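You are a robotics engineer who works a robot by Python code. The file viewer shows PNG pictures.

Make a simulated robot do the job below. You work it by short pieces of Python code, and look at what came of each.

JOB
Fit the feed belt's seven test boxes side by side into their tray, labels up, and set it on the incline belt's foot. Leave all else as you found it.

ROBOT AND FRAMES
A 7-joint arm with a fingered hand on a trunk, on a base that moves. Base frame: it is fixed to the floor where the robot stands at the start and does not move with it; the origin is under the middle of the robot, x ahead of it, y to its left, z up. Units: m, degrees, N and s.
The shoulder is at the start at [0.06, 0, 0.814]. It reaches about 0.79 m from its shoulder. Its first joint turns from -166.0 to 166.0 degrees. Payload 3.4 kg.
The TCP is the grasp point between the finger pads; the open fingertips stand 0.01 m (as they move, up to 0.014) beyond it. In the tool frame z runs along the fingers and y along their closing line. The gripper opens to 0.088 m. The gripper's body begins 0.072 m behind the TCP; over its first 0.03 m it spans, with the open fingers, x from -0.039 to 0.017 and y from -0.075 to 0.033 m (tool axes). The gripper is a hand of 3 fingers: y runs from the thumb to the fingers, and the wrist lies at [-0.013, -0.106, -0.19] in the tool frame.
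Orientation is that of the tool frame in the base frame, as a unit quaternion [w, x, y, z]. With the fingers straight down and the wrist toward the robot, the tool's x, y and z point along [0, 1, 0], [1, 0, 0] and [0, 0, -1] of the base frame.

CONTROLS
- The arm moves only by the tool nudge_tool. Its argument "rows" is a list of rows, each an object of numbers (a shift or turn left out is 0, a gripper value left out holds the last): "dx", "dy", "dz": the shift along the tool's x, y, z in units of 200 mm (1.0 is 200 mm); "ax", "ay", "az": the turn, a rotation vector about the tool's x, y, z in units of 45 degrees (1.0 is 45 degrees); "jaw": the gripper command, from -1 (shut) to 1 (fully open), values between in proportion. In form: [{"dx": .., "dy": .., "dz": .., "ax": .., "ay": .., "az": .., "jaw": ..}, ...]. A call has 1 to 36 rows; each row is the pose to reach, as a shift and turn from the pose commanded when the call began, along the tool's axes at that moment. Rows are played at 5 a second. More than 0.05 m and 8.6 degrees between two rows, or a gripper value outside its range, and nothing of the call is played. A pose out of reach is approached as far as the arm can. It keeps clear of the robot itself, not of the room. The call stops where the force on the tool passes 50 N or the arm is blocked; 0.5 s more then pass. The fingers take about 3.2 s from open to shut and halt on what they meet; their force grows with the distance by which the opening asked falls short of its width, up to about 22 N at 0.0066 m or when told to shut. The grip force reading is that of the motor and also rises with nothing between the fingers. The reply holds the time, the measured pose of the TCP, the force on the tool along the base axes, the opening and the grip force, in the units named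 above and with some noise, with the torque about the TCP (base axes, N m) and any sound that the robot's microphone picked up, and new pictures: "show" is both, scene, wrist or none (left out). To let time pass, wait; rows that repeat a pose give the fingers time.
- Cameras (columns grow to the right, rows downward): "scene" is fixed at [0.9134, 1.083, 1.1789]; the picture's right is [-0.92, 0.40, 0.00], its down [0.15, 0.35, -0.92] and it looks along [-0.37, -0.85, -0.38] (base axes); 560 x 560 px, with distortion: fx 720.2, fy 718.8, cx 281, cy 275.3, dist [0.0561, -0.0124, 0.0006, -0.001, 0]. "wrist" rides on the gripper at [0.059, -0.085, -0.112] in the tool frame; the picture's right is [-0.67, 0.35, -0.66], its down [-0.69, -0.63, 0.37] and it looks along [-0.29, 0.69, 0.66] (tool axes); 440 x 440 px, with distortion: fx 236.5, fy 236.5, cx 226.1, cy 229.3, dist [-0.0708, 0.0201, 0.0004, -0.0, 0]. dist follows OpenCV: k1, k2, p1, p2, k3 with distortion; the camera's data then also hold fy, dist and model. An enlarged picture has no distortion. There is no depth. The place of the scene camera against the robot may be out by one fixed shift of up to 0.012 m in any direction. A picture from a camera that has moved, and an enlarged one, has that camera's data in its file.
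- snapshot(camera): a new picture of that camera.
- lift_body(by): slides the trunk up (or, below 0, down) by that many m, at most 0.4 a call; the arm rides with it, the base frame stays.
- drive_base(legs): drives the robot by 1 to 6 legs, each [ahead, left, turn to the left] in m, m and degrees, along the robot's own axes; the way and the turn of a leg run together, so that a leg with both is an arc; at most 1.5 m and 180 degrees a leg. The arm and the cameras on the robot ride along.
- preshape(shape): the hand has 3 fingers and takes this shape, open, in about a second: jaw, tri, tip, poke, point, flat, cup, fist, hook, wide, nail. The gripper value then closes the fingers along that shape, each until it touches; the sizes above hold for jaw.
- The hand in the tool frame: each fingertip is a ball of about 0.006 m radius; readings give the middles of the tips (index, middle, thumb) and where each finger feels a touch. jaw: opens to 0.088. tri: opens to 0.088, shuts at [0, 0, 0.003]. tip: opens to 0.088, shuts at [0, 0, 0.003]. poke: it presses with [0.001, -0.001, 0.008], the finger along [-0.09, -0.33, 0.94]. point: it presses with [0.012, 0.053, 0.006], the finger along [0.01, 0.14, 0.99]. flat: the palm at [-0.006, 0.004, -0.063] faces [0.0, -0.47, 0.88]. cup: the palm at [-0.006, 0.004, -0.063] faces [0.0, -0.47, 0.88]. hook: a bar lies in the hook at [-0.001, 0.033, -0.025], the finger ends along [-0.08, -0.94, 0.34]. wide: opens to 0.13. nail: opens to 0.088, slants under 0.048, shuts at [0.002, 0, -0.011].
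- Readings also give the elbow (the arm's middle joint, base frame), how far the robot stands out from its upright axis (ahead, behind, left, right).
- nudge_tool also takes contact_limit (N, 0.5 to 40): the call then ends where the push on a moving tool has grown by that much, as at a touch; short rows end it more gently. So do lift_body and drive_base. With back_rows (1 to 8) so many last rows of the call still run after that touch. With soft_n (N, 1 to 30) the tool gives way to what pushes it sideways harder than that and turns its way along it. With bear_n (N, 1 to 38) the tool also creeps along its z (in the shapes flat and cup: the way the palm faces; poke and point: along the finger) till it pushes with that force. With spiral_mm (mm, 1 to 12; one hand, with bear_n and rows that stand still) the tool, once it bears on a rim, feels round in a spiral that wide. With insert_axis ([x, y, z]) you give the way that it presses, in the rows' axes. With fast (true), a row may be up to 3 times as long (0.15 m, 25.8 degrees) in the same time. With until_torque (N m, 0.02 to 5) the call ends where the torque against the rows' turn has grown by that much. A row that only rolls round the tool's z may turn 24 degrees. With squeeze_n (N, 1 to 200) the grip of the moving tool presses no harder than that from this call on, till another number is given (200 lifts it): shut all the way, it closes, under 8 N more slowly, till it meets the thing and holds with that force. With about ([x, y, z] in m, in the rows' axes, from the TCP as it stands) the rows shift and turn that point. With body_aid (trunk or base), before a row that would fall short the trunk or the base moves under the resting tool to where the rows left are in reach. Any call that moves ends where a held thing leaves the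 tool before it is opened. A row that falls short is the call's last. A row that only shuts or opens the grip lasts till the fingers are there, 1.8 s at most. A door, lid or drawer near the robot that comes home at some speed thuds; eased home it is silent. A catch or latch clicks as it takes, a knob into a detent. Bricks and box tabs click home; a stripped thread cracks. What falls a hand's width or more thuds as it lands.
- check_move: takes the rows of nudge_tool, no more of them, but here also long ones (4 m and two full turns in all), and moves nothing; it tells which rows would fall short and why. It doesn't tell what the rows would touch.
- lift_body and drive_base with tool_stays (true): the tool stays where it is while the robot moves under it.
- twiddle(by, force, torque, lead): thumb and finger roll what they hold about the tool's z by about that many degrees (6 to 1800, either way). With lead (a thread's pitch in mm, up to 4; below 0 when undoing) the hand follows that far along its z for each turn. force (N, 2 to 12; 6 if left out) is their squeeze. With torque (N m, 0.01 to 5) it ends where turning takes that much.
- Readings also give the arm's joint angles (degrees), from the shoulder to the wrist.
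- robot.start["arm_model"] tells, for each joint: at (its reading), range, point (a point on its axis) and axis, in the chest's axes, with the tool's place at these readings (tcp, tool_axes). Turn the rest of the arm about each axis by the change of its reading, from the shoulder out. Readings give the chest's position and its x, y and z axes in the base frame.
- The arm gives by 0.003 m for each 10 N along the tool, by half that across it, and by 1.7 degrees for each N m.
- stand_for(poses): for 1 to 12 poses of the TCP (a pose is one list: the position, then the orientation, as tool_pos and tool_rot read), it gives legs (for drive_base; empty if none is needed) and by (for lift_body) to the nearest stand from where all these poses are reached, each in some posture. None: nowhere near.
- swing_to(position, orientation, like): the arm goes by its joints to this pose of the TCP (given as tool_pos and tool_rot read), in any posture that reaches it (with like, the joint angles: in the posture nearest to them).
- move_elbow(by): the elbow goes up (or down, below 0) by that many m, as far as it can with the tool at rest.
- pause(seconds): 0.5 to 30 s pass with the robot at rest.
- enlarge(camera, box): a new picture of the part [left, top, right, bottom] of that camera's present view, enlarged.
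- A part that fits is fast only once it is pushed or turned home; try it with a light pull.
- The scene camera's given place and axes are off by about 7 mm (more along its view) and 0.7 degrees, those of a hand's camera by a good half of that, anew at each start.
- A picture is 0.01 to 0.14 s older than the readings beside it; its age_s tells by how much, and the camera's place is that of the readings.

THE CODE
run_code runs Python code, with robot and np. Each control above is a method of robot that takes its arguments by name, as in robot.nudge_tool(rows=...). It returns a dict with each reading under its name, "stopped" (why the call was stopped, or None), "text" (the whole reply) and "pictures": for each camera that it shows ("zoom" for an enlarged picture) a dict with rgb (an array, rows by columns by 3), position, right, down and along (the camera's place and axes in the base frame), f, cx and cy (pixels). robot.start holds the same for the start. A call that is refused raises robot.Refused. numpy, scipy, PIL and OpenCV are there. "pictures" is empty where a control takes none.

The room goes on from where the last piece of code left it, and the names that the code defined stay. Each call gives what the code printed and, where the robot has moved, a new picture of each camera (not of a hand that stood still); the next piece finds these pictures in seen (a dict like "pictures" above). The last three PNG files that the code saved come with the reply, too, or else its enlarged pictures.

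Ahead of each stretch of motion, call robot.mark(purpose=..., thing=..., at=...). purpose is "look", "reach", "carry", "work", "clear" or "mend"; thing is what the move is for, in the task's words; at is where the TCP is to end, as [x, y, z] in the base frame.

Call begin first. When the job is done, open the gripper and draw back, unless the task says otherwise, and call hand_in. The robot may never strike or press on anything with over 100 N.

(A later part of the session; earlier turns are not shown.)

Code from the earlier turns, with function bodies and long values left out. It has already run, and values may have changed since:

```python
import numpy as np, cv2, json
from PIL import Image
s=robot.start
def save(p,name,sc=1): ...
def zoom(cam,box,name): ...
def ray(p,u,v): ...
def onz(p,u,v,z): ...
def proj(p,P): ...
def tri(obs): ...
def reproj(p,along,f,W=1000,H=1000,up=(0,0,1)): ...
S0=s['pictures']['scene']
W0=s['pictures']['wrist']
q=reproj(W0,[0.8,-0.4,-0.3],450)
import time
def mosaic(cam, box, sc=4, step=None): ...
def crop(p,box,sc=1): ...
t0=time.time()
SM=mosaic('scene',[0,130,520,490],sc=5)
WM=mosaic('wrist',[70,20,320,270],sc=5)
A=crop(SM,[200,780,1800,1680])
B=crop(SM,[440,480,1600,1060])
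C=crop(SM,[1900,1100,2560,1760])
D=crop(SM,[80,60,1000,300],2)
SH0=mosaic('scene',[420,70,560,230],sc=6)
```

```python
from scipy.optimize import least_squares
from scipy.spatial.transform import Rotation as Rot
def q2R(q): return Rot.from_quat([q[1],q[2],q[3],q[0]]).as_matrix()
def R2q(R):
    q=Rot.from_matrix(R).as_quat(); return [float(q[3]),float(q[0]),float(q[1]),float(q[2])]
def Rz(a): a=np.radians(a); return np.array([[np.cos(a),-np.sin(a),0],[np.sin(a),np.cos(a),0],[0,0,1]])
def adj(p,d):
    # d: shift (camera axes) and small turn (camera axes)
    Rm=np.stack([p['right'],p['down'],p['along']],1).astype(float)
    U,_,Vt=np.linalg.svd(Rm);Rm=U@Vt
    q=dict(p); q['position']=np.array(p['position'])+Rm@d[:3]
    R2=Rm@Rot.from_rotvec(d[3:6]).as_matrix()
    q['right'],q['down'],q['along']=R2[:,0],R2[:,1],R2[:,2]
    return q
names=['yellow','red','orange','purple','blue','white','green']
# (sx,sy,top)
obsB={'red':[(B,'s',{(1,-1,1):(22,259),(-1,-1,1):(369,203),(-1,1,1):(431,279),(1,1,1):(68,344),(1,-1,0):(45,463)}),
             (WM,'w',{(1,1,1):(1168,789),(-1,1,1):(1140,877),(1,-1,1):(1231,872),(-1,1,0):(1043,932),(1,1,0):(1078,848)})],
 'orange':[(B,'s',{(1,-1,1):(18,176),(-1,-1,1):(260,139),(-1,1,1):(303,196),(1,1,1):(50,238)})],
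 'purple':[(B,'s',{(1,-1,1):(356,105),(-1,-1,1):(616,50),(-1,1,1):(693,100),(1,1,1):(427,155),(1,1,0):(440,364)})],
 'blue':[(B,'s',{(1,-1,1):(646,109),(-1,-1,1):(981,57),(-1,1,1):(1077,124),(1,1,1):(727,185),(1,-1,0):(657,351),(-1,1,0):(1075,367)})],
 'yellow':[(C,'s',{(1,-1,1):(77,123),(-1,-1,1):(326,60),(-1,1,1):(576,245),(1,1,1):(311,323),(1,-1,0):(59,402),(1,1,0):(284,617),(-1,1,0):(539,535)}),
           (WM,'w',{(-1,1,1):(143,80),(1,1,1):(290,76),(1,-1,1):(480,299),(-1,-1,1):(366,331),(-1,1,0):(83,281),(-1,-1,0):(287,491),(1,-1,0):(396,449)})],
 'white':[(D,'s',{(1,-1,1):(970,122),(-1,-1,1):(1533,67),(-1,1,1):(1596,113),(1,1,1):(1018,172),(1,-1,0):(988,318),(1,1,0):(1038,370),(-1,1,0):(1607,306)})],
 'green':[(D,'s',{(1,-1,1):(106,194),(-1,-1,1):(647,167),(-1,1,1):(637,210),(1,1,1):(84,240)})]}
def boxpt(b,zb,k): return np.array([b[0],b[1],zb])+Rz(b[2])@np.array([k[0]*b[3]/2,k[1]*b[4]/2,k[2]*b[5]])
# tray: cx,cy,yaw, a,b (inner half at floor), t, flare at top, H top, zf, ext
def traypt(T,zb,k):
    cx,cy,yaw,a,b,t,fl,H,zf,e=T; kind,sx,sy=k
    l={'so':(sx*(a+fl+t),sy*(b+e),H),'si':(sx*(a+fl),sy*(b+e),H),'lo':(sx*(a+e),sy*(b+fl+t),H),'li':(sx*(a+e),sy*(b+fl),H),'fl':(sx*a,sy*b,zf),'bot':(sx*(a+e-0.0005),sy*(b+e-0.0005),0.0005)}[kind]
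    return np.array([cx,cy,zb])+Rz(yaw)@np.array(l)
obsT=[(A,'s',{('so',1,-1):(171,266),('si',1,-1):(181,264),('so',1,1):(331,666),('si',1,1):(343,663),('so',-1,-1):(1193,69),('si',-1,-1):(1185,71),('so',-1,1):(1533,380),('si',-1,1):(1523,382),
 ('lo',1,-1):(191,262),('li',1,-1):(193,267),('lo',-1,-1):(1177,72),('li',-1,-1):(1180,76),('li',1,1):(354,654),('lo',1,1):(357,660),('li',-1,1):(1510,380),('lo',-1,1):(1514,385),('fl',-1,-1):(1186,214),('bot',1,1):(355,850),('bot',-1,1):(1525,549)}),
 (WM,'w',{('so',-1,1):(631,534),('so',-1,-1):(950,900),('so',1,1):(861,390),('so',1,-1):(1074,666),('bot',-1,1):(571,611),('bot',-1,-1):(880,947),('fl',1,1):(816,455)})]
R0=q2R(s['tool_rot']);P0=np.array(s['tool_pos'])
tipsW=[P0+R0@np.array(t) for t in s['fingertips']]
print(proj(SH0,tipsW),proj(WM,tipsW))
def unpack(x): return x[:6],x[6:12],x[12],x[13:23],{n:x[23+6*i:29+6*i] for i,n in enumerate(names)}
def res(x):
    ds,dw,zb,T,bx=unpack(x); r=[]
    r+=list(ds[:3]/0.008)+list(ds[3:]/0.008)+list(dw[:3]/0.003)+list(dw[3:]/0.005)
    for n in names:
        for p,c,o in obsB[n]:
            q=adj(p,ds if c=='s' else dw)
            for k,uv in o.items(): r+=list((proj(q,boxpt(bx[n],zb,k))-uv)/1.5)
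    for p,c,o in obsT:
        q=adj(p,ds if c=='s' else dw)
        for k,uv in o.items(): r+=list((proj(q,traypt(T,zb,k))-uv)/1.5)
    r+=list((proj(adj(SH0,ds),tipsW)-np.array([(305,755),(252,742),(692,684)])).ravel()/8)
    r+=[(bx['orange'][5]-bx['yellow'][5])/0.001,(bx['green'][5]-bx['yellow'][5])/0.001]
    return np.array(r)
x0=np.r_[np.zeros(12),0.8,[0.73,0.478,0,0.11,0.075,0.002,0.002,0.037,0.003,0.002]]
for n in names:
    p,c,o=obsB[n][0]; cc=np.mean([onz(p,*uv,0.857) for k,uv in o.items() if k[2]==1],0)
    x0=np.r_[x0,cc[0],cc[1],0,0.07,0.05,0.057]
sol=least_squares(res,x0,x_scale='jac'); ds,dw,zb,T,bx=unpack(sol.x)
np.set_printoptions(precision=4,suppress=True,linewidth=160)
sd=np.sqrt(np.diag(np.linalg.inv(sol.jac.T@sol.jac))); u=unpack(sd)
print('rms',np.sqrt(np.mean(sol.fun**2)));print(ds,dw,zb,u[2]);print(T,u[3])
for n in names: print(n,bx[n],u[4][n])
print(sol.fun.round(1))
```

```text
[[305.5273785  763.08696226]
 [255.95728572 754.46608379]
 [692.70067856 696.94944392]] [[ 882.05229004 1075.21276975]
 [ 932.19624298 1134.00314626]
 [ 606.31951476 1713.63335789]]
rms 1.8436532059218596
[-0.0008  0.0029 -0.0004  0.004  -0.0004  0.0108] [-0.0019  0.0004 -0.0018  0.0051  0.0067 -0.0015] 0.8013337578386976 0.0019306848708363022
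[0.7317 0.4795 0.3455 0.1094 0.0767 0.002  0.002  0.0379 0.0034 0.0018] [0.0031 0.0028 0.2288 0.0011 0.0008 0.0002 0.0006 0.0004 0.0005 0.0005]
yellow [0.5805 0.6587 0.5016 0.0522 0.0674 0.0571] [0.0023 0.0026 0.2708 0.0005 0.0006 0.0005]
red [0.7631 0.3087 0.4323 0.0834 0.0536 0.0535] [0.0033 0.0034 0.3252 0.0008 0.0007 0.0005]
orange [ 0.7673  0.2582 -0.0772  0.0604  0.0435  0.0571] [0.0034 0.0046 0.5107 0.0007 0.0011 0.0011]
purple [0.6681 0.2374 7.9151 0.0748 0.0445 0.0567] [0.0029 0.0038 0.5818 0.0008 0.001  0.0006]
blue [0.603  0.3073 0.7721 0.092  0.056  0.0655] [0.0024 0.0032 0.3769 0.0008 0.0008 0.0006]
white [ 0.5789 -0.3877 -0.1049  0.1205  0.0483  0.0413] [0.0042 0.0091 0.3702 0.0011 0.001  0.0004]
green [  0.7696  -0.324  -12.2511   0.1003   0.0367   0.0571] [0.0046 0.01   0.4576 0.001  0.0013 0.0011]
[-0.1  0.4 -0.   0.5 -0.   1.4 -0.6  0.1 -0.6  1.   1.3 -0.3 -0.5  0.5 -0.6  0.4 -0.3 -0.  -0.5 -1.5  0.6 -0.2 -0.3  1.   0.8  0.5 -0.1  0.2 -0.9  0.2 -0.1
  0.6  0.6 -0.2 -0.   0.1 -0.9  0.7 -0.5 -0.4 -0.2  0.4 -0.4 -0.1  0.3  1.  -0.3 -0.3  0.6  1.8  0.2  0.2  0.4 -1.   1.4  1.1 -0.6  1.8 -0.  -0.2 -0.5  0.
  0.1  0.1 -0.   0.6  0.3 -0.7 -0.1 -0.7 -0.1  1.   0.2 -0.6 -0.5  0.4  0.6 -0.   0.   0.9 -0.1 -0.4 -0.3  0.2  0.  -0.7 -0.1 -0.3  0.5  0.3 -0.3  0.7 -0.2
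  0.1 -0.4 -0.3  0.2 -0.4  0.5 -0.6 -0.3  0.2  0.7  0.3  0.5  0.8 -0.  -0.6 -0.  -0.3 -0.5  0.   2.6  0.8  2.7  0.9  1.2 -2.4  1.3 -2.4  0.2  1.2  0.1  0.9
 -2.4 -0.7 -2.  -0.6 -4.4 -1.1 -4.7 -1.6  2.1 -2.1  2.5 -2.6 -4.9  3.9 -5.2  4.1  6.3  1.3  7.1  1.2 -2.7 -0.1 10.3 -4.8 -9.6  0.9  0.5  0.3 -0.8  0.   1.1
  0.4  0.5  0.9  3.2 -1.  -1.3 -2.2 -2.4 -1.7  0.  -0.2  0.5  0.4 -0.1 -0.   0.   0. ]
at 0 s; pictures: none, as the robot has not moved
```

```python
def traypt(T,zb,k):
    cx,cy,yaw,a,b,t,fl,H,zf,e,e2,e3=T; kind,sx,sy=k
    l={'so':(sx*(a+fl+t),sy*(b+e),H),'si':(sx*(a+fl),sy*(b+e),H),'lo':(sx*(a+e2),sy*(b+fl+t),H),'li':(sx*(a+e2),sy*(b+fl),H),'fl':(sx*a,sy*b,zf),'bot':(sx*(a+e3),sy*(b+e3),0.0005)}[kind]
    return np.array([cx,cy,zb])+Rz(yaw)@np.array(l)
def ldist(q,P1,P2,uv):
    a,b=proj(q,P1),proj(q,P2); n=np.array([-(b-a)[1],(b-a)[0]]);n/=np.linalg.norm(n); return (np.array(uv)-a)@n
linesT=[(A,'s',('fl',1,-1),('fl',-1,-1),[(248,409),(580,341),(730,309)]),(A,'s',('fl',-1,-1),('fl',-1,1),[(1378,408)]),
        (WM,'w',('fl',1,1),('fl',1,-1),[(1012,706)]),(WM,'w',('fl',1,-1),('fl',-1,-1),[(1012,706),(922,862)]),(WM,'w',('fl',1,1),('fl',-1,1),[(664,563)])]
def unpack(x): return x[:6],x[6:12],x[12],x[13:25],{n:x[25+6*i:31+6*i] for i,n in enumerate(names)}
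def res2(x):
    r=list(res(x)); ds,dw,zb,T,bx=unpack(x)
    for p,c,k1,k2,pts in linesT:
        q=adj(p,ds if c=='s' else dw)
        for uv in pts: r.append(ldist(q,traypt(T,zb,k1),traypt(T,zb,k2),uv)/1.5)
    return np.array(r)
x0=np.r_[sol.x[:23],0.002,0.002,sol.x[23:]]
sol=least_squares(res2,x0,x_scale='jac'); ds,dw,zb,T,bx=unpack(sol.x)
sd=np.sqrt(np.diag(np.linalg.inv(sol.jac.T@sol.jac))); u=unpack(sd)
print('rms',np.sqrt(np.mean(sol.fun**2)));print(ds,dw,zb,u[2]);print(T,u[3])
for n in names: print(n,bx[n],u[4][n])
print(sol.fun[105:].round(1))
def toT(P): return Rz(-T[2])@(np.array(P)-np.array([T[0],T[1],zb]))
labs={'red':(B,[(97,264),(318,227),(351,272),(124,311)]),'orange':(B,[(39,180),(248,148),(277,188),(65,222)]),'purple':(B,[(406,101),(590,64),(642,97),(456,137)]),'blue':(B,[(738,112),(932,82),(980,120),(782,153)]),
'yellow':(C,[(156,126),(301,89),(491,235),(342,278)]),'white':(D,[(1141,114),(1392,89),(1426,119),(1173,145)]),'green':(D,[(237,190),(513,176),(502,212),(221,227)])}
for n,(p,pts) in labs.items():
    q=adj(p,ds);P=np.array([onz(q,*uv,zb+bx[n][5]) for uv in pts]);print(n,np.linalg.norm(P-np.roll(P,1,0),axis=1))
# orthophotos
def ortho(p,z,x0,x1,y0,y1,ppm=5000,frame=None):
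    xs=np.arange(x0,x1,1/ppm);ys=np.arange(y1,y0,-1/ppm);X,Y=np.meshgrid(xs,ys);P=np.stack([X,Y,np.full_like(X,z)],-1)
    if frame is not None: P=P@Rz(frame[2]).T+np.array([frame[0],frame[1],0])
    uv=proj(p,P).astype(np.float32)
    im=cv2.remap(np.asarray(p['rgb']).astype(np.uint8),uv[...,0],uv[...,1],cv2.INTER_CUBIC)
    return im
def drawbox(im,q,b,z0,col=(0,255,255),hidden=False):
    cam=Rz(-b[2])@(np.array(q['position'])-np.array([b[0],b[1],z0]))
    vis={(0,1):cam[0]>b[3]/2,(0,-1):cam[0]<-b[3]/2,(1,1):cam[1]>b[4]/2,(1,-1):cam[1]<-b[4]/2,(2,1):cam[2]>b[5],(2,0):cam[2]<0}
    ks=[(i,j,k) for i in(-1,1) for j in(-1,1) for k in(0,1)]
    for i,k1 in enumerate(ks):
        for k2 in ks[i+1:]:
            same=[a for a in range(3) if k1[a]==k2[a]]
            if len(same)==2 and (hidden or any(vis[(a,k1[a])] for a in same)):
                a,c=proj(q,boxpt(b,z0,k1)),proj(q,boxpt(b,z0,k2))
                cv2.line(im,tuple(int(v*16) for v in a),tuple(int(v*16) for v in c),col,1,cv2.LINE_AA,4)
qa,qw=adj(A,ds),adj(WM,dw)
for nm,o in {'r1 top x+y+':[(qa,633,305),(qw,960,654)],'r1 top x-y+':[(qa,724,286),(qw,948,678)],'r1 bot x-y+':[(qa,732,414),(qw,900,711)],'r1 top x-y-':[(qa,663,199),(qw,1011,762)],
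 'r2 top x+y-':[(qa,865,388),(qw,858,582)],'r2 top x-y-':[(qa,979,362),(qw,838,604)]}.items():
    X,e=tri(o);print(nm,toT(X),e)
for uv in [(645,433),(732,414),(582,341)]: print(toT(onz(qa,*uv,zb+T[8])))
for uv in [(900,711),(966,789),(793,647),(697,537)]: print(toT(onz(qw,*uv,zb+T[8])))
```

```text
rms 0.48579141804332837
[-0.0008  0.0004  0.0017  0.0007  0.0006  0.0086] [-0.0029  0.0002 -0.0006  0.0077  0.0073  0.0001] 0.8025800674243565 0.0019297269947703448
[0.731  0.4808 0.5062 0.109  0.074  0.002  0.0025 0.0374 0.0037 0.0044 0.0005 0.0042] [0.0031 0.0028 0.2277 0.001  0.0007 0.0002 0.0004 0.0004 0.0004 0.0004 0.0003 0.0003]
yellow [0.5799 0.6586 0.6278 0.0521 0.067  0.0569] [0.0023 0.0026 0.2703 0.0005 0.0006 0.0005]
red [0.7623 0.3112 0.5722 0.083  0.0525 0.0525] [0.0033 0.0034 0.3262 0.0008 0.0007 0.0005]
orange [0.7669 0.2636 0.0381 0.0599 0.0427 0.0569] [0.0034 0.0046 0.5127 0.0007 0.0011 0.0011]
purple [0.6684 0.2425 8.1102 0.0743 0.0438 0.0564] [0.0029 0.0038 0.5806 0.0008 0.001  0.0006]
blue [0.6035 0.3112 0.9339 0.0915 0.0552 0.0652] [0.0024 0.0032 0.3762 0.0008 0.0008 0.0006]
white [ 0.582  -0.3686  0.116   0.1189  0.0469  0.0407] [0.0041 0.009  0.3707 0.0011 0.001  0.0004]
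green [  0.7702  -0.3039 -12.1904   0.0988   0.0357   0.0569] [0.0046 0.0098 0.4566 0.001  0.0013 0.0011]
[ 0.5 -0.1 -0.4  0.1  0.1 -0.3 -0.2 -0.1  0.3 -0.1  0.4  0.4 -0.2  0.5 -0.1  0.4 -0.   0.3 -0.3 -0.3  0.   0.2  0.1  0.2  0.1 -0.  -0.4 -0.2 -0.1  0.3 -0.5
 -0.1  0.1 -0.4  0.2 -0.7  0.1  0.  -0.1 -1.1 -0.  -0.2 -0.7  0.3 -1.1 -0.2  0.2 -0.   0.3  0.3 -0.2  0.3  0.3 -0.  -0.4 -1.2  0.7 -0.3  0.3 -0.  -0.2  0.4
  0.4 -0.   0.   0.   0.  -0.8  0.3 -0.1 -0.3  1.8  0.7 -0.8 -1.6]
red [0.03   0.0525 0.0302 0.0524]
orange [0.03   0.0513 0.0296 0.0508]
purple [0.0309 0.0524 0.03   0.0524]
blue [0.0309 0.0521 0.03   0.0523]
yellow [0.0525 0.0302 0.0522 0.0297]
white [0.0304 0.0528 0.0301 0.0525]
green [0.0297 0.0504 0.0292 0.0503]
r1 top x+y+ [ 0.031  -0.0302  0.033 ] [0.0003, 0.0003]
r1 top x-y+ [ 0.0113 -0.0327  0.0314] [0.0006, 0.0006]
r1 bot x-y+ [ 0.0123 -0.0301  0.0038] [0.0, 0.0]
r1 top x-y- [ 0.0108 -0.0772  0.0303] [0.0011, 0.0011]
r2 top x+y- [-0.0003  0.0202  0.0326] [0.0003, 0.0003]
r2 top x-y- [-0.0241  0.0194  0.0321] [0.0005, 0.0005]
[ 0.0307 -0.0304  0.0037]
[ 0.0123 -0.0303  0.0037]
[ 0.032  -0.0736  0.0037]
[ 0.0124 -0.0301  0.0037]
[ 0.013  -0.0749  0.0037]
[-0.0221  0.02    0.0037]
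[-0.0234  0.0741  0.0037]
at 0 s; pictures: none, as the robot has not moved
```

```python
WF0=mosaic('wrist',[0,0,440,440],sc=3)
save(WF0,'a.png')
q=reproj(adj(WF0,dw),[0.9,-0.35,-0.15],1100,1400,900);save(q,'b.png');U0=q
SF0=mosaic('scene',[0,0,560,560],sc=2.5);save(SF0,'c.png')
```

```text
at 0 s; pictures: a.png, b.png, c.png
```

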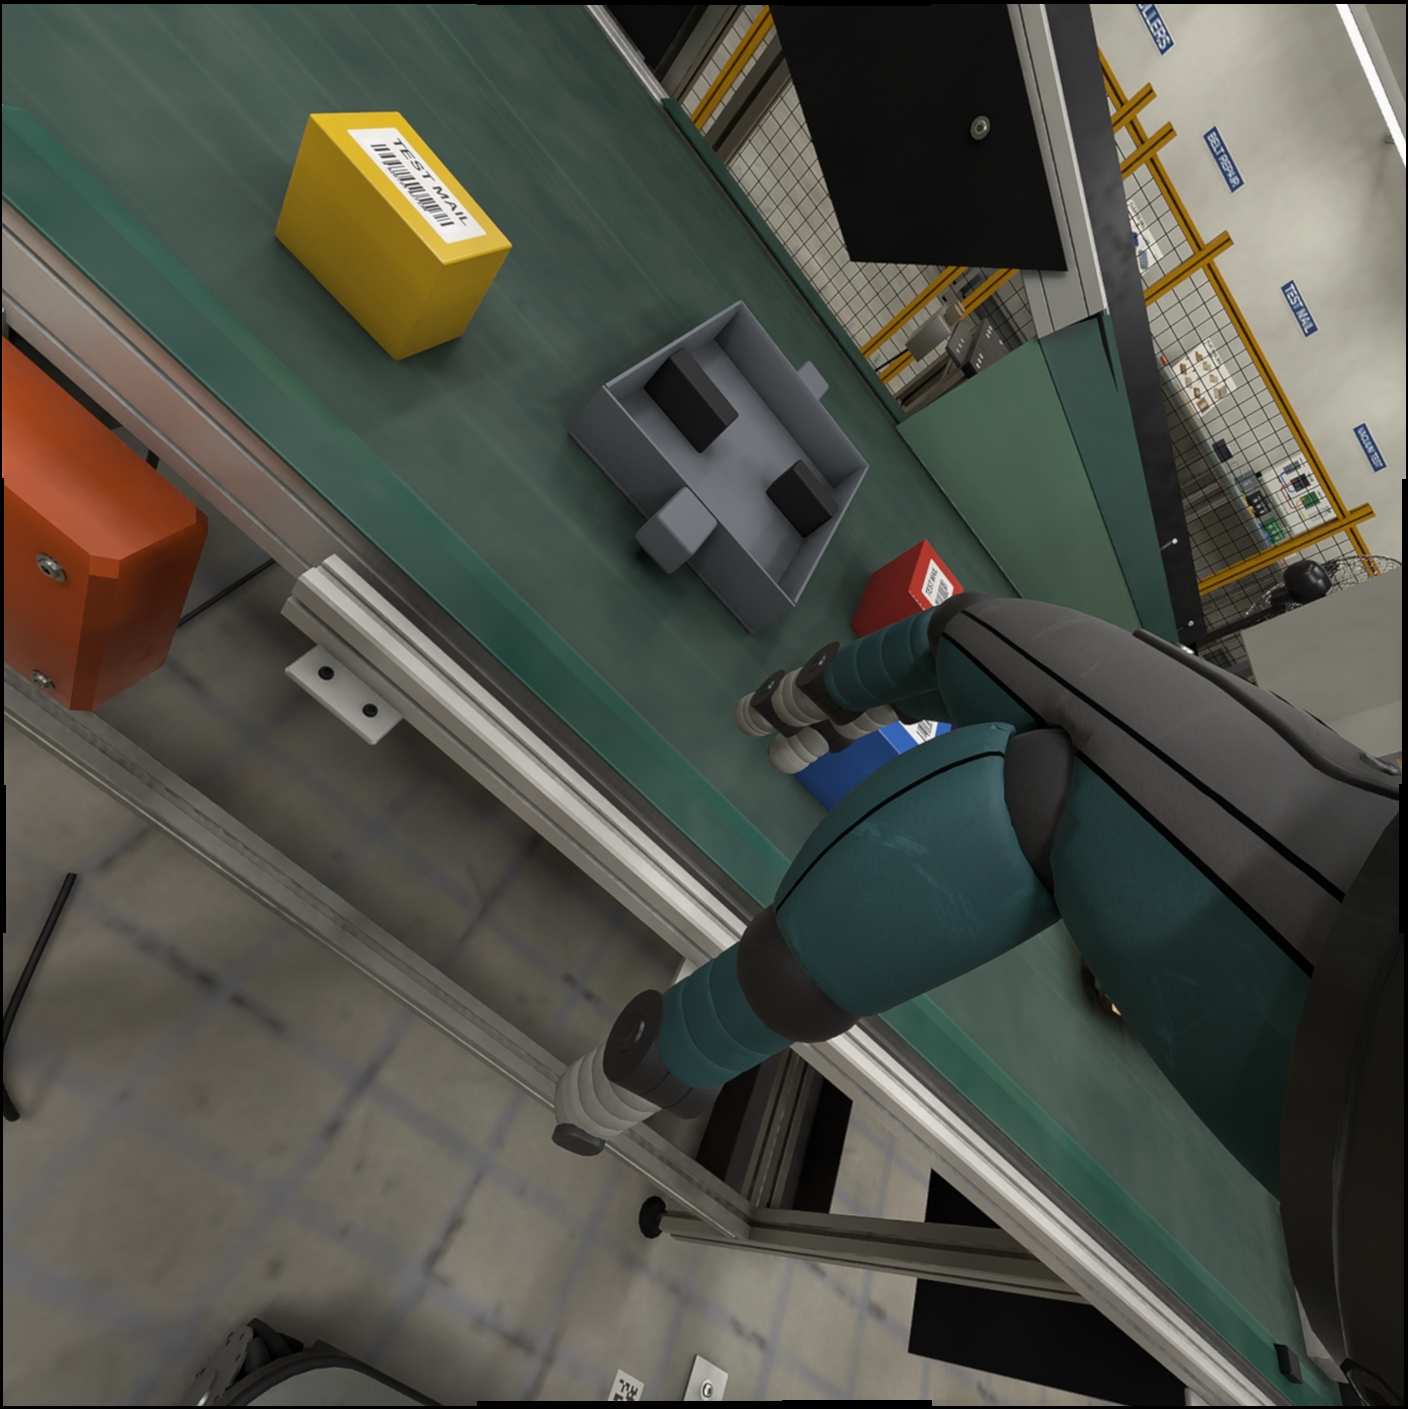

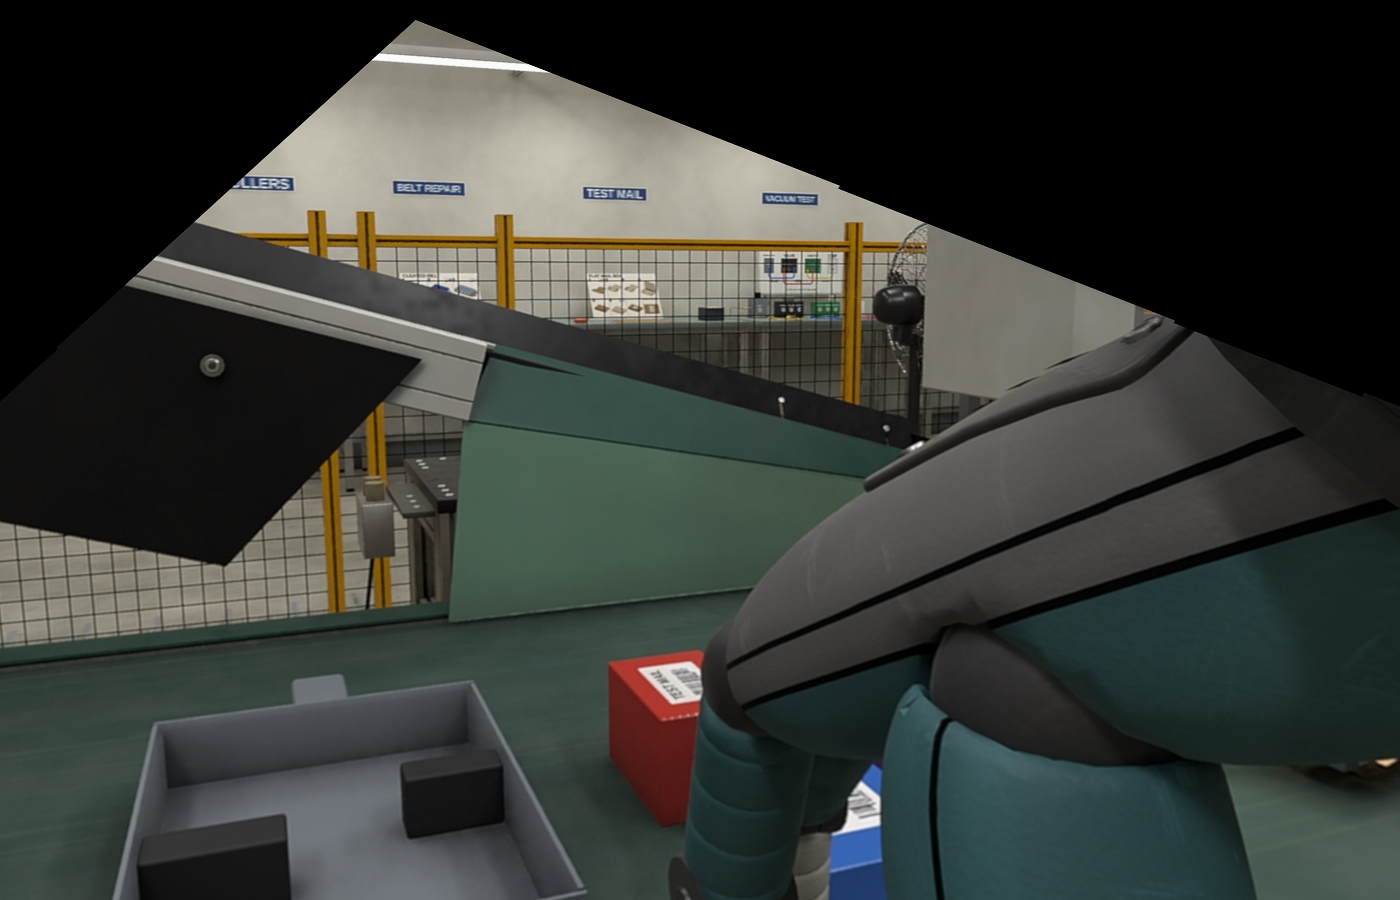

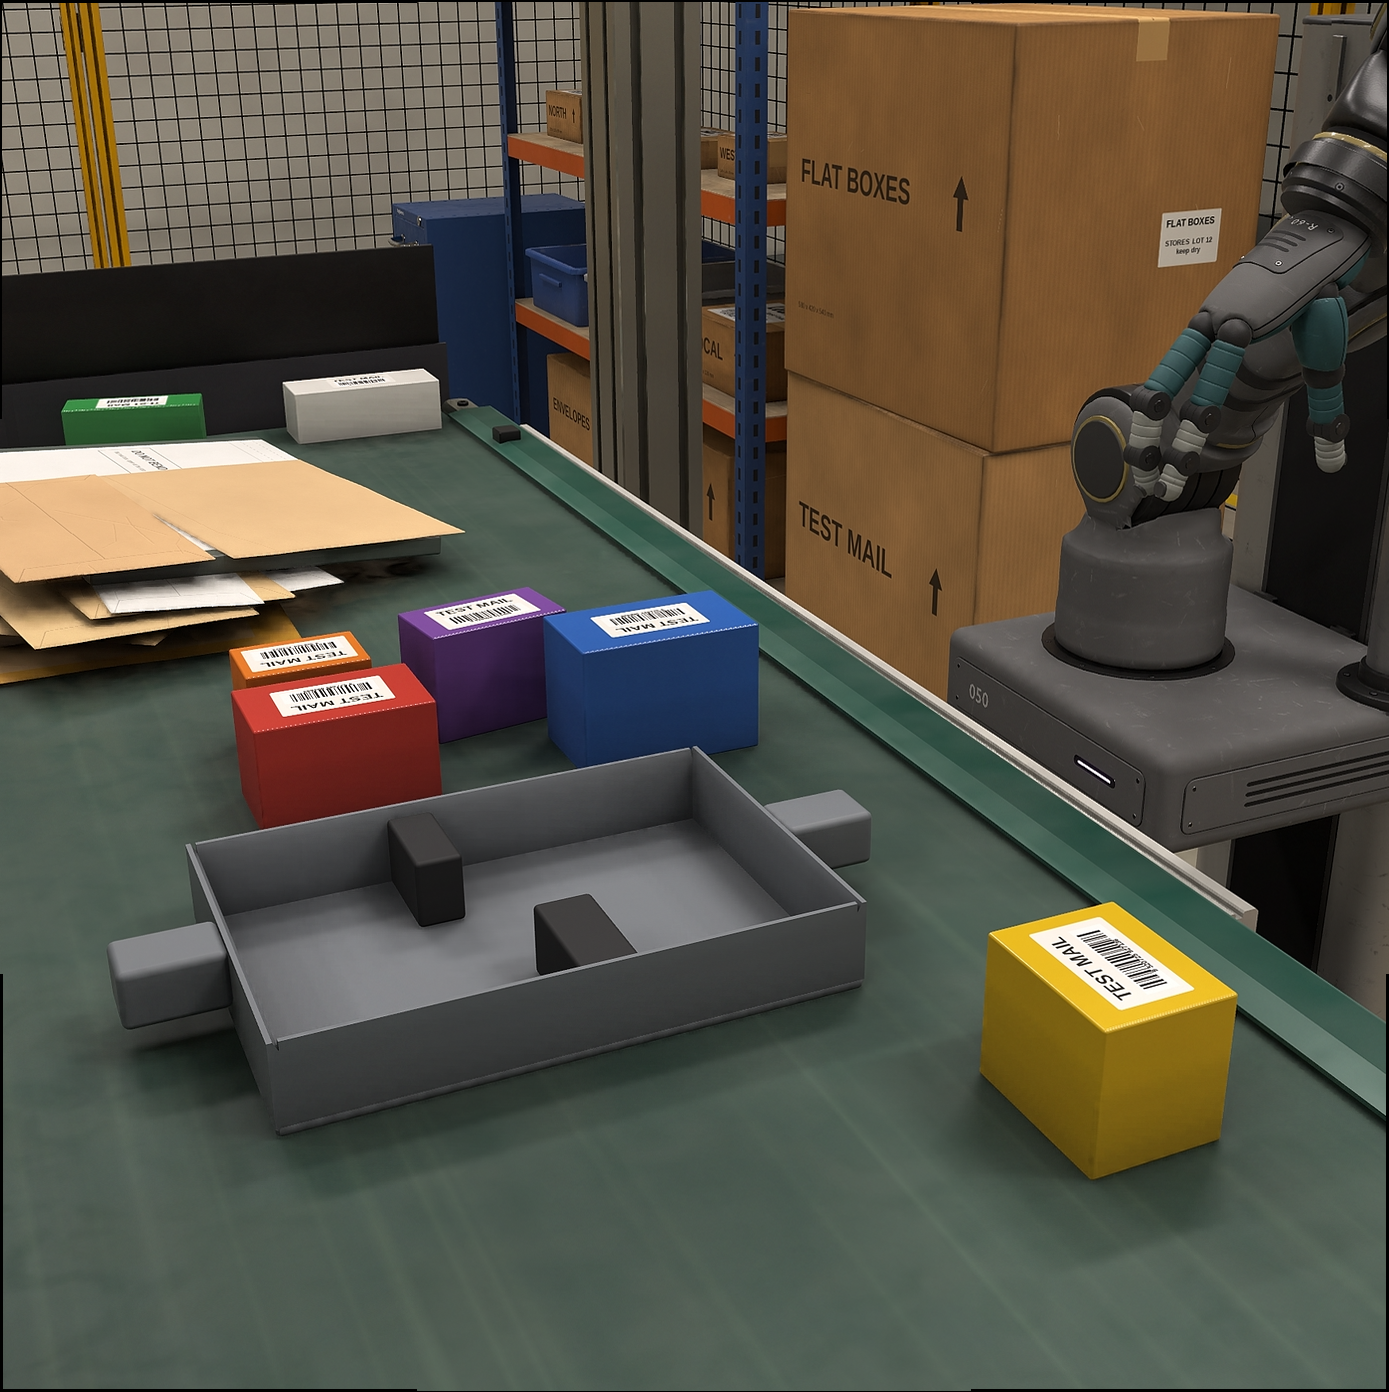

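```python
qs,qw=adj(SF0,ds),adj(WF0,dw)
print('rail end',tri([(qs,1256,908),(qw,300,577)]),tri([(qs,1236,917),(qw,335,553)]))
print('black clip',tri([(qs,506,432),(qw,1288,1360)]))
print('green side end',tri([(qs,492,406),(qw,1320,1398)]))
for nm,uv in {'leg foot':(652,1217),'bracket':(705,1388),'qr':(628,1388),'cable':(70,877),'cable2':(10,1110)}.items(): print(nm,onz(qw,*uv,0))
for z in (0.05,0.15,0.25,0.3): print('base edge',z,[onz(qw,*uv,z)[:2] for uv in [(255,1320),(195,1390),(320,1345),(445,1403),(230,1400)]])
def onx(p,u,v,x):
    o,d=ray(p,u,v); return o+d*(x-o[0])/d[0]
def ony(p,u,v,y):
    o,d=ray(p,u,v); return o+d*(y-o[1])/d[1]
xl=onz(qw,652,1217,0)[0]
print('low rail',[onx(qw,*uv,xl-0.02) for uv in [(5,715),(740,1238)]])
for z in(0.76,0.72,0.68): print('orange',[onz(qw,*uv,z) for uv in [(195,508),(118,560),(90,555),(2,470)]])
print('far belt edge',[onz(qw,*uv,zb) for uv in [(662,102),(897,425),(1020,595)]])
xf=onz(qw,897,425,zb)[0]
print('incline side',[onx(qw,*uv,xf) for uv in [(1036,338),(1106,312),(1172,640),(1040,5),(1090,5),(1202,650),(1140,625)]])
for y in(-0.5,-0.7,-0.9): print('post',ony(qs,592,400,y),ony(qs,702,400,y))
print('endboard',onz(qs,250,432,zb),onz(qs,445,415,zb)); ye=onz(qs,250,432,zb)[1]
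print([ony(qs,*uv,ye) for uv in [(445,343),(433,245),(2,275)]])
print('pile',[onz(qs,*uv,zb) for uv in [(2,685),(300,630),(440,572)]],[onz(qs,*uv,zb+0.05) for uv in [(466,532),(20,582),(262,440)]])
print('chest',[onz(qs,*uv,0.6607) for uv in [(950,628),(1170,760),(1140,650)]])
qa,qw2=adj(A,ds),adj(WM,dw)
for nm,o in {'h- top y+':[(qa,1546,203),(qw2,712,752)],'h- top y-':[(qa,1483,152),(qw2,777,817)],'h- bot y+':[(qa,1540,300),(qw2,681,786)]}.items():
    X,e=tri(o);print(nm,toT(X),e)
```

```text
rail end (array([0.4338, 0.5673, 0.7986]), [0.0005, 0.0005]) (array([0.4494, 0.5694, 0.8004]), [0.0022, 0.0022])
black clip (array([ 0.4918, -0.2662,  0.814 ]), [0.0003, 0.0003])
green side end (array([ 0.4862, -0.3167,  0.8192]), [0.0044, 0.0044])
leg foot [ 0.5289 -0.2497  0.    ]
bracket [ 0.3881 -0.4456  0.    ]
qr [ 0.3434 -0.3126  0.    ]
cable [0.4696 0.6483 0.    ]
cable2 [0.282  0.5119 0.    ]
base edge 0.05 [array([0.2351, 0.1989]), array([0.1755, 0.2097]), array([0.2412, 0.1246]), array([ 0.2474, -0.0396]), array([0.1795, 0.1749])]
base edge 0.15 [array([0.2379, 0.2284]), array([0.1842, 0.2381]), array([0.2434, 0.1615]), array([0.249 , 0.0136]), array([0.1878, 0.2068])]
base edge 0.25 [array([0.2407, 0.258 ]), array([0.1929, 0.2666]), array([0.2456, 0.1984]), array([0.2505, 0.0668]), array([0.1961, 0.2387])]
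base edge 0.3 [array([0.242 , 0.2727]), array([0.1972, 0.2808]), array([0.2467, 0.2169]), array([0.2513, 0.0934]), array([0.2002, 0.2546])]
low rail [array([0.5089, 0.7675, 0.1903]), array([ 0.5089, -0.2259,  0.2326])]
orange [array([0.45  , 0.6213, 0.76  ]), array([0.4116, 0.6161, 0.76  ]), array([0.4062, 0.6217, 0.76  ]), array([0.4097, 0.6591, 0.76  ])]
orange [array([0.4752, 0.6382, 0.72  ]), array([0.4316, 0.6323, 0.72  ]), array([0.4255, 0.6386, 0.72  ]), array([0.4295, 0.6811, 0.72  ])]
orange [array([0.5003, 0.655 , 0.68  ]), array([0.4517, 0.6484, 0.68  ]), array([0.4448, 0.6556, 0.68  ]), array([0.4492, 0.7031, 0.68  ])]
far belt edge [array([1.0883, 0.756 , 0.8026]), array([1.0821, 0.3822, 0.8026]), array([1.0761, 0.1371, 0.8026])]
incline side [array([1.0821, 0.3642, 0.9521]), array([1.0821, 0.3437, 1.008 ]), array([ 1.0821, -0.0056,  0.9057]), array([1.0821, 0.5648, 1.07  ]), array([1.0821, 0.5384, 1.0948]), array([ 1.0821, -0.0336,  0.925 ]), array([1.0821, 0.0297, 0.8874])]
post [ 0.3321 -0.5     0.7727] [ 0.2181 -0.5     0.7608]
post [ 0.2586 -0.7     0.7214] [ 0.1301 -0.7     0.7081]
post [ 0.1851 -0.9     0.6702] [ 0.0422 -0.9     0.6554]
endboard [ 0.6703 -0.4007  0.8026] [ 0.5076 -0.3869  0.8026]
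[array([ 0.4998, -0.4007,  0.861 ]), array([ 0.505 , -0.4007,  0.9431]), array([ 0.8433, -0.4007,  0.9442])]
pile [array([0.8991, 0.094 , 0.8026]), array([0.732 , 0.078 , 0.8026]), array([0.6273, 0.011 , 0.8026])] [array([0.6309, 0.0893, 0.8526]), array([0.8808, 0.0722, 0.8526]), array([ 0.6992, -0.1771,  0.8526])]
chest [array([ 0.1833, -0.0844,  0.6607]), array([0.1793, 0.1951, 0.6607]), array([0.0741, 0.0195, 0.6607])]
h- top y+ [-0.1544  0.0134  0.0351] [0.0018, 0.0018]
h- top y- [-0.1536 -0.0139  0.0356] [0.0011, 0.0011]
h- bot y+ [-0.1523  0.0135  0.0142] [0.0001, 0.0001]
at 0 s; pictures: none, as the robot has not moved
```

```python
AM=s['arm_model']; Q0=np.array(AM['at']); RNG=np.array(AM['range'])
PT=np.array(AM['point']);AX=np.array(AM['axis']);AX/=np.linalg.norm(AX,axis=1)[:,None]
TA=np.array(AM['tool_axes']).T
def fk(q,pts=False):
    R=np.eye(3);t=np.zeros(3);J=[]
    for i in range(7):
        J.append(R@PT[i]+t)
        Ri=Rot.from_rotvec(AX[i]*np.radians(q[i]-Q0[i])).as_matrix()
        t=R@(PT[i]-Ri@PT[i])+t;R=R@Ri
    out=(R@np.array(AM['tcp'])+t,R@TA)
    return out+(np.array(J),) if pts else out
def Rdown(psi,tx=0,ty=0):
    return Rz(psi)@np.array([[0,1,0],[1,0,0],[0,0,-1.]])@Rot.from_rotvec(np.radians([tx,ty,0])).as_matrix()
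def ik(P,R,chest,q0=None,head=0,w=2e-5):
    q0=Q0 if q0 is None else np.array(q0,float)
    Pl=Rz(-head)@(np.array(P)-np.array(chest));Rl=Rz(-head)@R
    def f(q):
        p,r=fk(q);return np.r_[p-Pl,0.2*Rot.from_matrix(r@Rl.T).as_rotvec(),w*(q-q0)]
    so=least_squares(f,np.clip(q0,RNG[:,0]+1,RNG[:,1]-1),bounds=(RNG[:,0],RNG[:,1]))
    return so.x,np.linalg.norm(so.fun[:6])
def fromT(l): return np.array([T[0],T[1],zb])+Rz(T[2])@np.array(l,float)
for lift in (0.2,):
  for nm,P,psi,by in [('white pick',[.582,-.369,.835],-90,-0.05),('green pick',[.775,-.34,.84],-102,-0.05),('green pick',[.775,-.34,.84],-102,-0.1),('green up',[.775,-.34,.95],-102,-0.1),
    ('white pl',fromT([.0085,-.005,.04]),90,.25),('white pl',fromT([.0085,-.005,.10]),90,.25),('green pl',fromT([.089,.023,.045]),0,.25),('purple pl',fromT([.07,-.052,.05]),90,.25),('purple pl',fromT([.07,-.052,.12]),90,.25),('purple pl',fromT([.07,-.052,.05]),0,.25),
    ('yellow pl',fromT([.035,.047,.05]),90,.25),('yellow pk',[.58,.659,.85],0,.25),('red pl',fromT([-.066,.047,.05]),90,.25),('red pk',[.762,.311,.845],90,.25),('blue pk',[.603,.311,.86],90,.25),('blue pl',fromT([-.08,-.027,.06]),0,.25)]:
    ch=[.2,by,.814+lift];R=Rdown(psi);q,e=ik(P,R,ch,[0,-70,0,50,0,70,0])
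    wr=np.array(P)+R@np.array([-.013,-.106,-.19])
    print(nm,q.round(0),round(e,4),round(np.linalg.norm(wr-ch-np.array([.06,0,0])),3),(fk(q,1)[2][3]+ch).round(2))
for j4 in(2,10,20,30,40,60): 
    q=Q0.copy();q[3]=j4;J=fk(q,1)[2];print(j4,np.linalg.norm(J[5]-J[1]))
print(robot.stand_for(poses=[[.775,-.34,.84]+R2q(Rdown(-102)),[.582,-.369,.835]+R2q(Rdown(-90))])['text'])
print(robot.stand_for(poses=[list(fromT([.035,.047,.05]))+R2q(Rdown(90)),list(fromT([.089,.023,.045]))+R2q(Rdown(0))])['text'])
E=mosaic('scene',[95,90,215,190],sc=6);e=E['rgb'].astype(float)/255;Image.fromarray((e**0.55*255).astype(np.uint8)).resize((E['rgb'].shape[1]*2,E['rgb'].shape[0]*2),Image.LANCZOS).save('a.png')
```

```text
white pick [-11.  38. -53. 113.  -6.  21.  65.] 0.0 0.375 [ 0.44 -0.05  1.21]
green pick [  9.  66. -25.  44. -15.  67.  88.] 0.0 0.556 [ 0.51 -0.11  1.09]
green pick [  2.  62. -26.  54. -15.  66.  94.] 0.0 0.541 [ 0.5  -0.12  1.11]
green up [  4.  54. -24.  44. -18.  80.  86.] 0.0 0.556 [ 0.49 -0.13  1.14]
white pl [  4.  53.  29.  71.  17.  52. -87.] 0.0 0.507 [0.49 0.25 1.15]
white pl [  2.  47.  26.  68.  19.  59. -84.] 0.0 0.513 [0.47 0.26 1.17]
green pl [115. -84.  94.  67.  84.  52.  -2.] 0.0 0.515 [0.4  0.47 1.04]
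purple pl [  1.  66.  23.  41.  16.  70. -87.] 0.0 0.56 [0.51 0.26 1.09]
purple pl [ -1.  63.  22.  33.  17.  79. -82.] 0.0001 0.568 [0.51 0.27 1.1 ]
purple pl [   4.   45.   36.   86.  110.  -35. -112.] 0.0001 0.467 [0.47 0.25 1.18]
yellow pl [ -7.  62.  25.  50.  15.  59. -79.] 0.0 0.547 [0.5  0.29 1.11]
yellow pk [ 68. -84.  91.  91.  68.  55.  26.] 0.0 0.451 [0.2  0.5  1.04]
red pl [  4.  42.  35.  91.  18.  40. -82.] 0.0 0.452 [0.46 0.26 1.19]
red pk [  19.   54.   25.   66.   19.   66. -102.] 0.0 0.517 [0.48 0.19 1.14]
blue pk [  21.   20.   16.  117.   39.   56. -122.] 0.0 0.361 [0.37 0.21 1.25]
blue pl [ 78. -71.  91. 121.  88.  44. -24.] 0.0 0.345 [0.24 0.5  1.1 ]
2 0.5720898246485224
10 0.5747996013041823
20 0.5742781140168232
30 0.5694189845243528
40 0.5602600491724836
60 0.5293615333373826
legs: [[0.225, -0.15, 0.0]]
by: 0.2
legs: [[0.225, 0.225, 0.0]]
by: 0.3
at 0 s; pictures: scene, wrist, a.png
```

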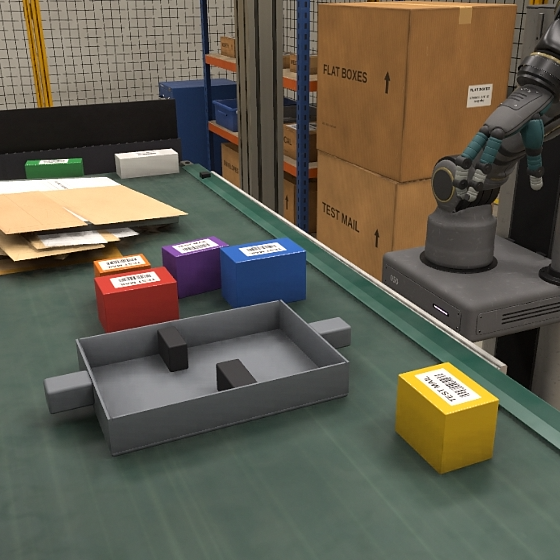

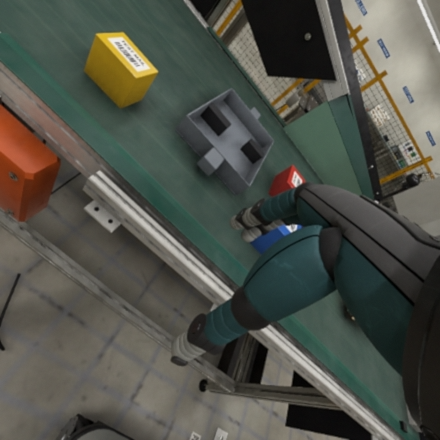

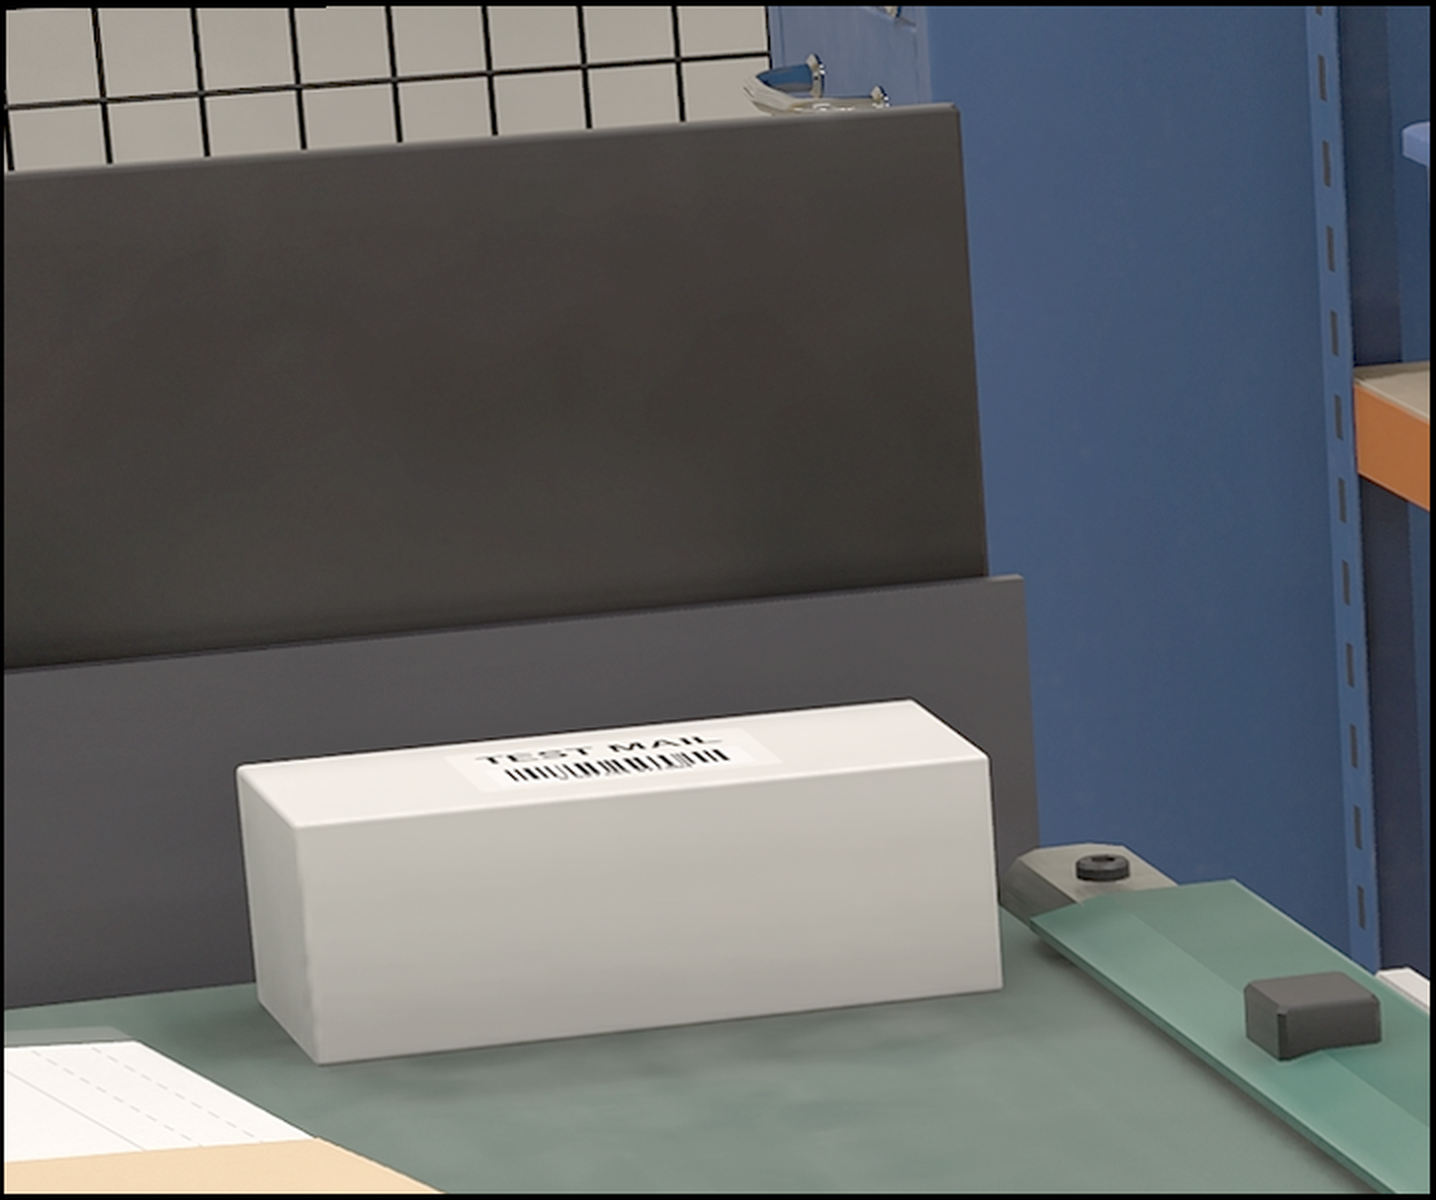

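```python
import inspect
BASEP={'scene':S0,'wrist':W0}
def mosaic(cam,box,sc=4,step=None):
    base=BASEP[cam]; N=base['rgb'].shape[0]
    w=int(N/sc); step=step or int(w*0.85)
    l,t,r,b=[float(np.clip(v,0,N)) for v in box]
    F=base['f']*sc; cs=[]
    for u,v in [(l,t),(r,t),(l,b),(r,b),((l+r)/2,t),((l+r)/2,b),(l,(t+b)/2),(r,(t+b)/2)]:
        o,d=ray(base,u,v); zz=d@base['along']; cs.append((d@base['right']/zz*F,d@base['down']/zz*F))
    cs=np.array(cs); mn=np.floor(cs.min(0)); mx=np.ceil(cs.max(0)); Wd,Ht=(mx-mn).astype(int)
    acc=np.zeros((Ht,Wd,3),np.float32); wt=np.zeros((Ht,Wd),np.float32)
    def starts(a,b):
        if b-a<=w: return [int(min(max(0,(a+b-w)/2),N-w))]
        n=int(np.ceil((b-a-w)/step))+1
        return [int(round(x)) for x in np.linspace(a,b-w,n)]
    ps=[]
    for y0 in starts(t,b):
        for x0 in starts(l,r):
            p=robot.enlarge(camera=cam,box=[x0,y0,x0+w,y0+w])['pictures']['zoom'];ps.append(p)
            k=F/p['f']
            M=np.array([[k,0,-k*p['cx']-mn[0]],[0,k,-k*p['cy']-mn[1]]])
            n=p['rgb'].shape[0]
            g=np.minimum(np.arange(n),np.arange(n)[::-1]).astype(np.float32); g=np.clip((g-2)/30,0,1); g=np.outer(g,g)
            im=cv2.warpAffine(np.asarray(p['rgb']).astype(np.float32),M,(int(Wd),int(Ht)),flags=cv2.INTER_CUBIC)
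            gw=cv2.warpAffine(g,M,(int(Wd),int(Ht)))
            acc+=im*gw[...,None]; wt+=gw
    out=np.clip(acc/np.maximum(wt,1e-6)[...,None],0,255).astype(np.uint8)
    d={k:np.mean([np.array(p[k]) for p in ps],0) for k in('position','right','down','along')}
    return dict(rgb=out,f=F,cx=-mn[0],cy=-mn[1],cam=cam,**d)
for p_ in (SM,A,B,C,D,SH0,SF0): p_['cam']='scene'
for p_ in (WM,WF0): p_['cam']='wrist'
LAST=s
def show(r,full=False):
    global LAST; LAST=r
    if full: print(r['text']);return r
    R=q2R(r['tool_rot']);psi=np.degrees(np.arctan2(R[1,1],R[0,1]))
    print('t',r['clock'],'stop',r['stopped'],'pos',r['tool_pos'],'psi %.1f'%psi,'z',R[:,2].round(3),'F',r['ft_force'],'M',r['torque'],'w',r['grip_width'],'gf',r['grasp_force'])
    print('   q',r['joint angles'],'base',r['robot x, y, heading'],'chest',r['chest position'],{k:v for k,v in r.items() if k not in s})
    return r
edge=[onz(qs,*uv,0.7986) for uv in [(1256,908),(870,655),(526,425)]];print(edge)
if min(e[0] for e in edge)>0.42:
    robot.mark(purpose='reach',thing='white test box',at=[0.582,-0.369,0.836])
    r=show(robot.lift_body(by=0.22),True)
    r=show(robot.drive_base(legs=[[0.20,-0.03,0]]),True)
    WF1=mosaic('wrist',[0,0,440,440],sc=3);save(WF1,'a.png')
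```

```text
[array([0.434 , 0.5667, 0.7986]), array([0.4419, 0.2448, 0.7986]), array([ 0.451 , -0.3395,  0.7986])]
clock: 3.2
tool_pos: [0.3492, 0.4364, 1.1645]
tool_rot: [0.001, 0.705, 0.709, 0.0]
ft_force: [0.4, -0.2, 0.1]
torque: [-0.04, -0.03, 0.0]
grip_width: 0.0877
grasp_force: 0.0
shape: jaw
fingertips: [[0.0049, 0.0486, 0.0016], [-0.0087, 0.0497, 0.0034], [-0.0001, -0.0498, 0.0011]]
joint angles: [87.9, -48.6, 99.7, 38.9, 28.4, 89.4, 42.4]
elbow: [0.0885, 0.1987, 1.2017]
trunk travel left (down, up): [-0.507, 0.083]
robot x, y, heading: [-0.0019, -0.0011, -0.2]
stands out: [0.414, 0.245, 0.514, 0.237]
chest position: [-0.001, 0.0017, 1.0347]
chest axes: [[1.0, 0.0, 0.0006], [0.0, 1.0, -0.0014], [-0.0006, 0.0014, 1.0]]
clock: 5.1
tool_pos: [0.5525, 0.4067, 1.1646]
tool_rot: [0.001, 0.705, 0.709, 0.0]
ft_force: [-0.6, 0.3, -0.1]
torque: [0.03, 0.0, -0.02]
grip_width: 0.0877
grasp_force: 0.0
shape: jaw
fingertips: [[0.0049, 0.0486, 0.0016], [-0.0087, 0.0497, 0.0034], [-0.0001, -0.0498, 0.0011]]
joint angles: [88.1, -48.5, 99.7, 38.7, 28.4, 89.6, 42.4]
elbow: [0.2884, 0.1704, 1.2034]
trunk travel left (down, up): [-0.507, 0.083]
robot x, y, heading: [0.2033, -0.0309, 0.1]
stands out: [0.414, 0.261, 0.513, 0.254]
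chest position: [0.2025, -0.0283, 1.0332]
chest axes: [[1.0, 0.0, 0.0005], [0.0, 1.0, -0.0014], [-0.0005, 0.0014, 1.0]]
at 5 s; pictures: scene, wrist, a.png
```

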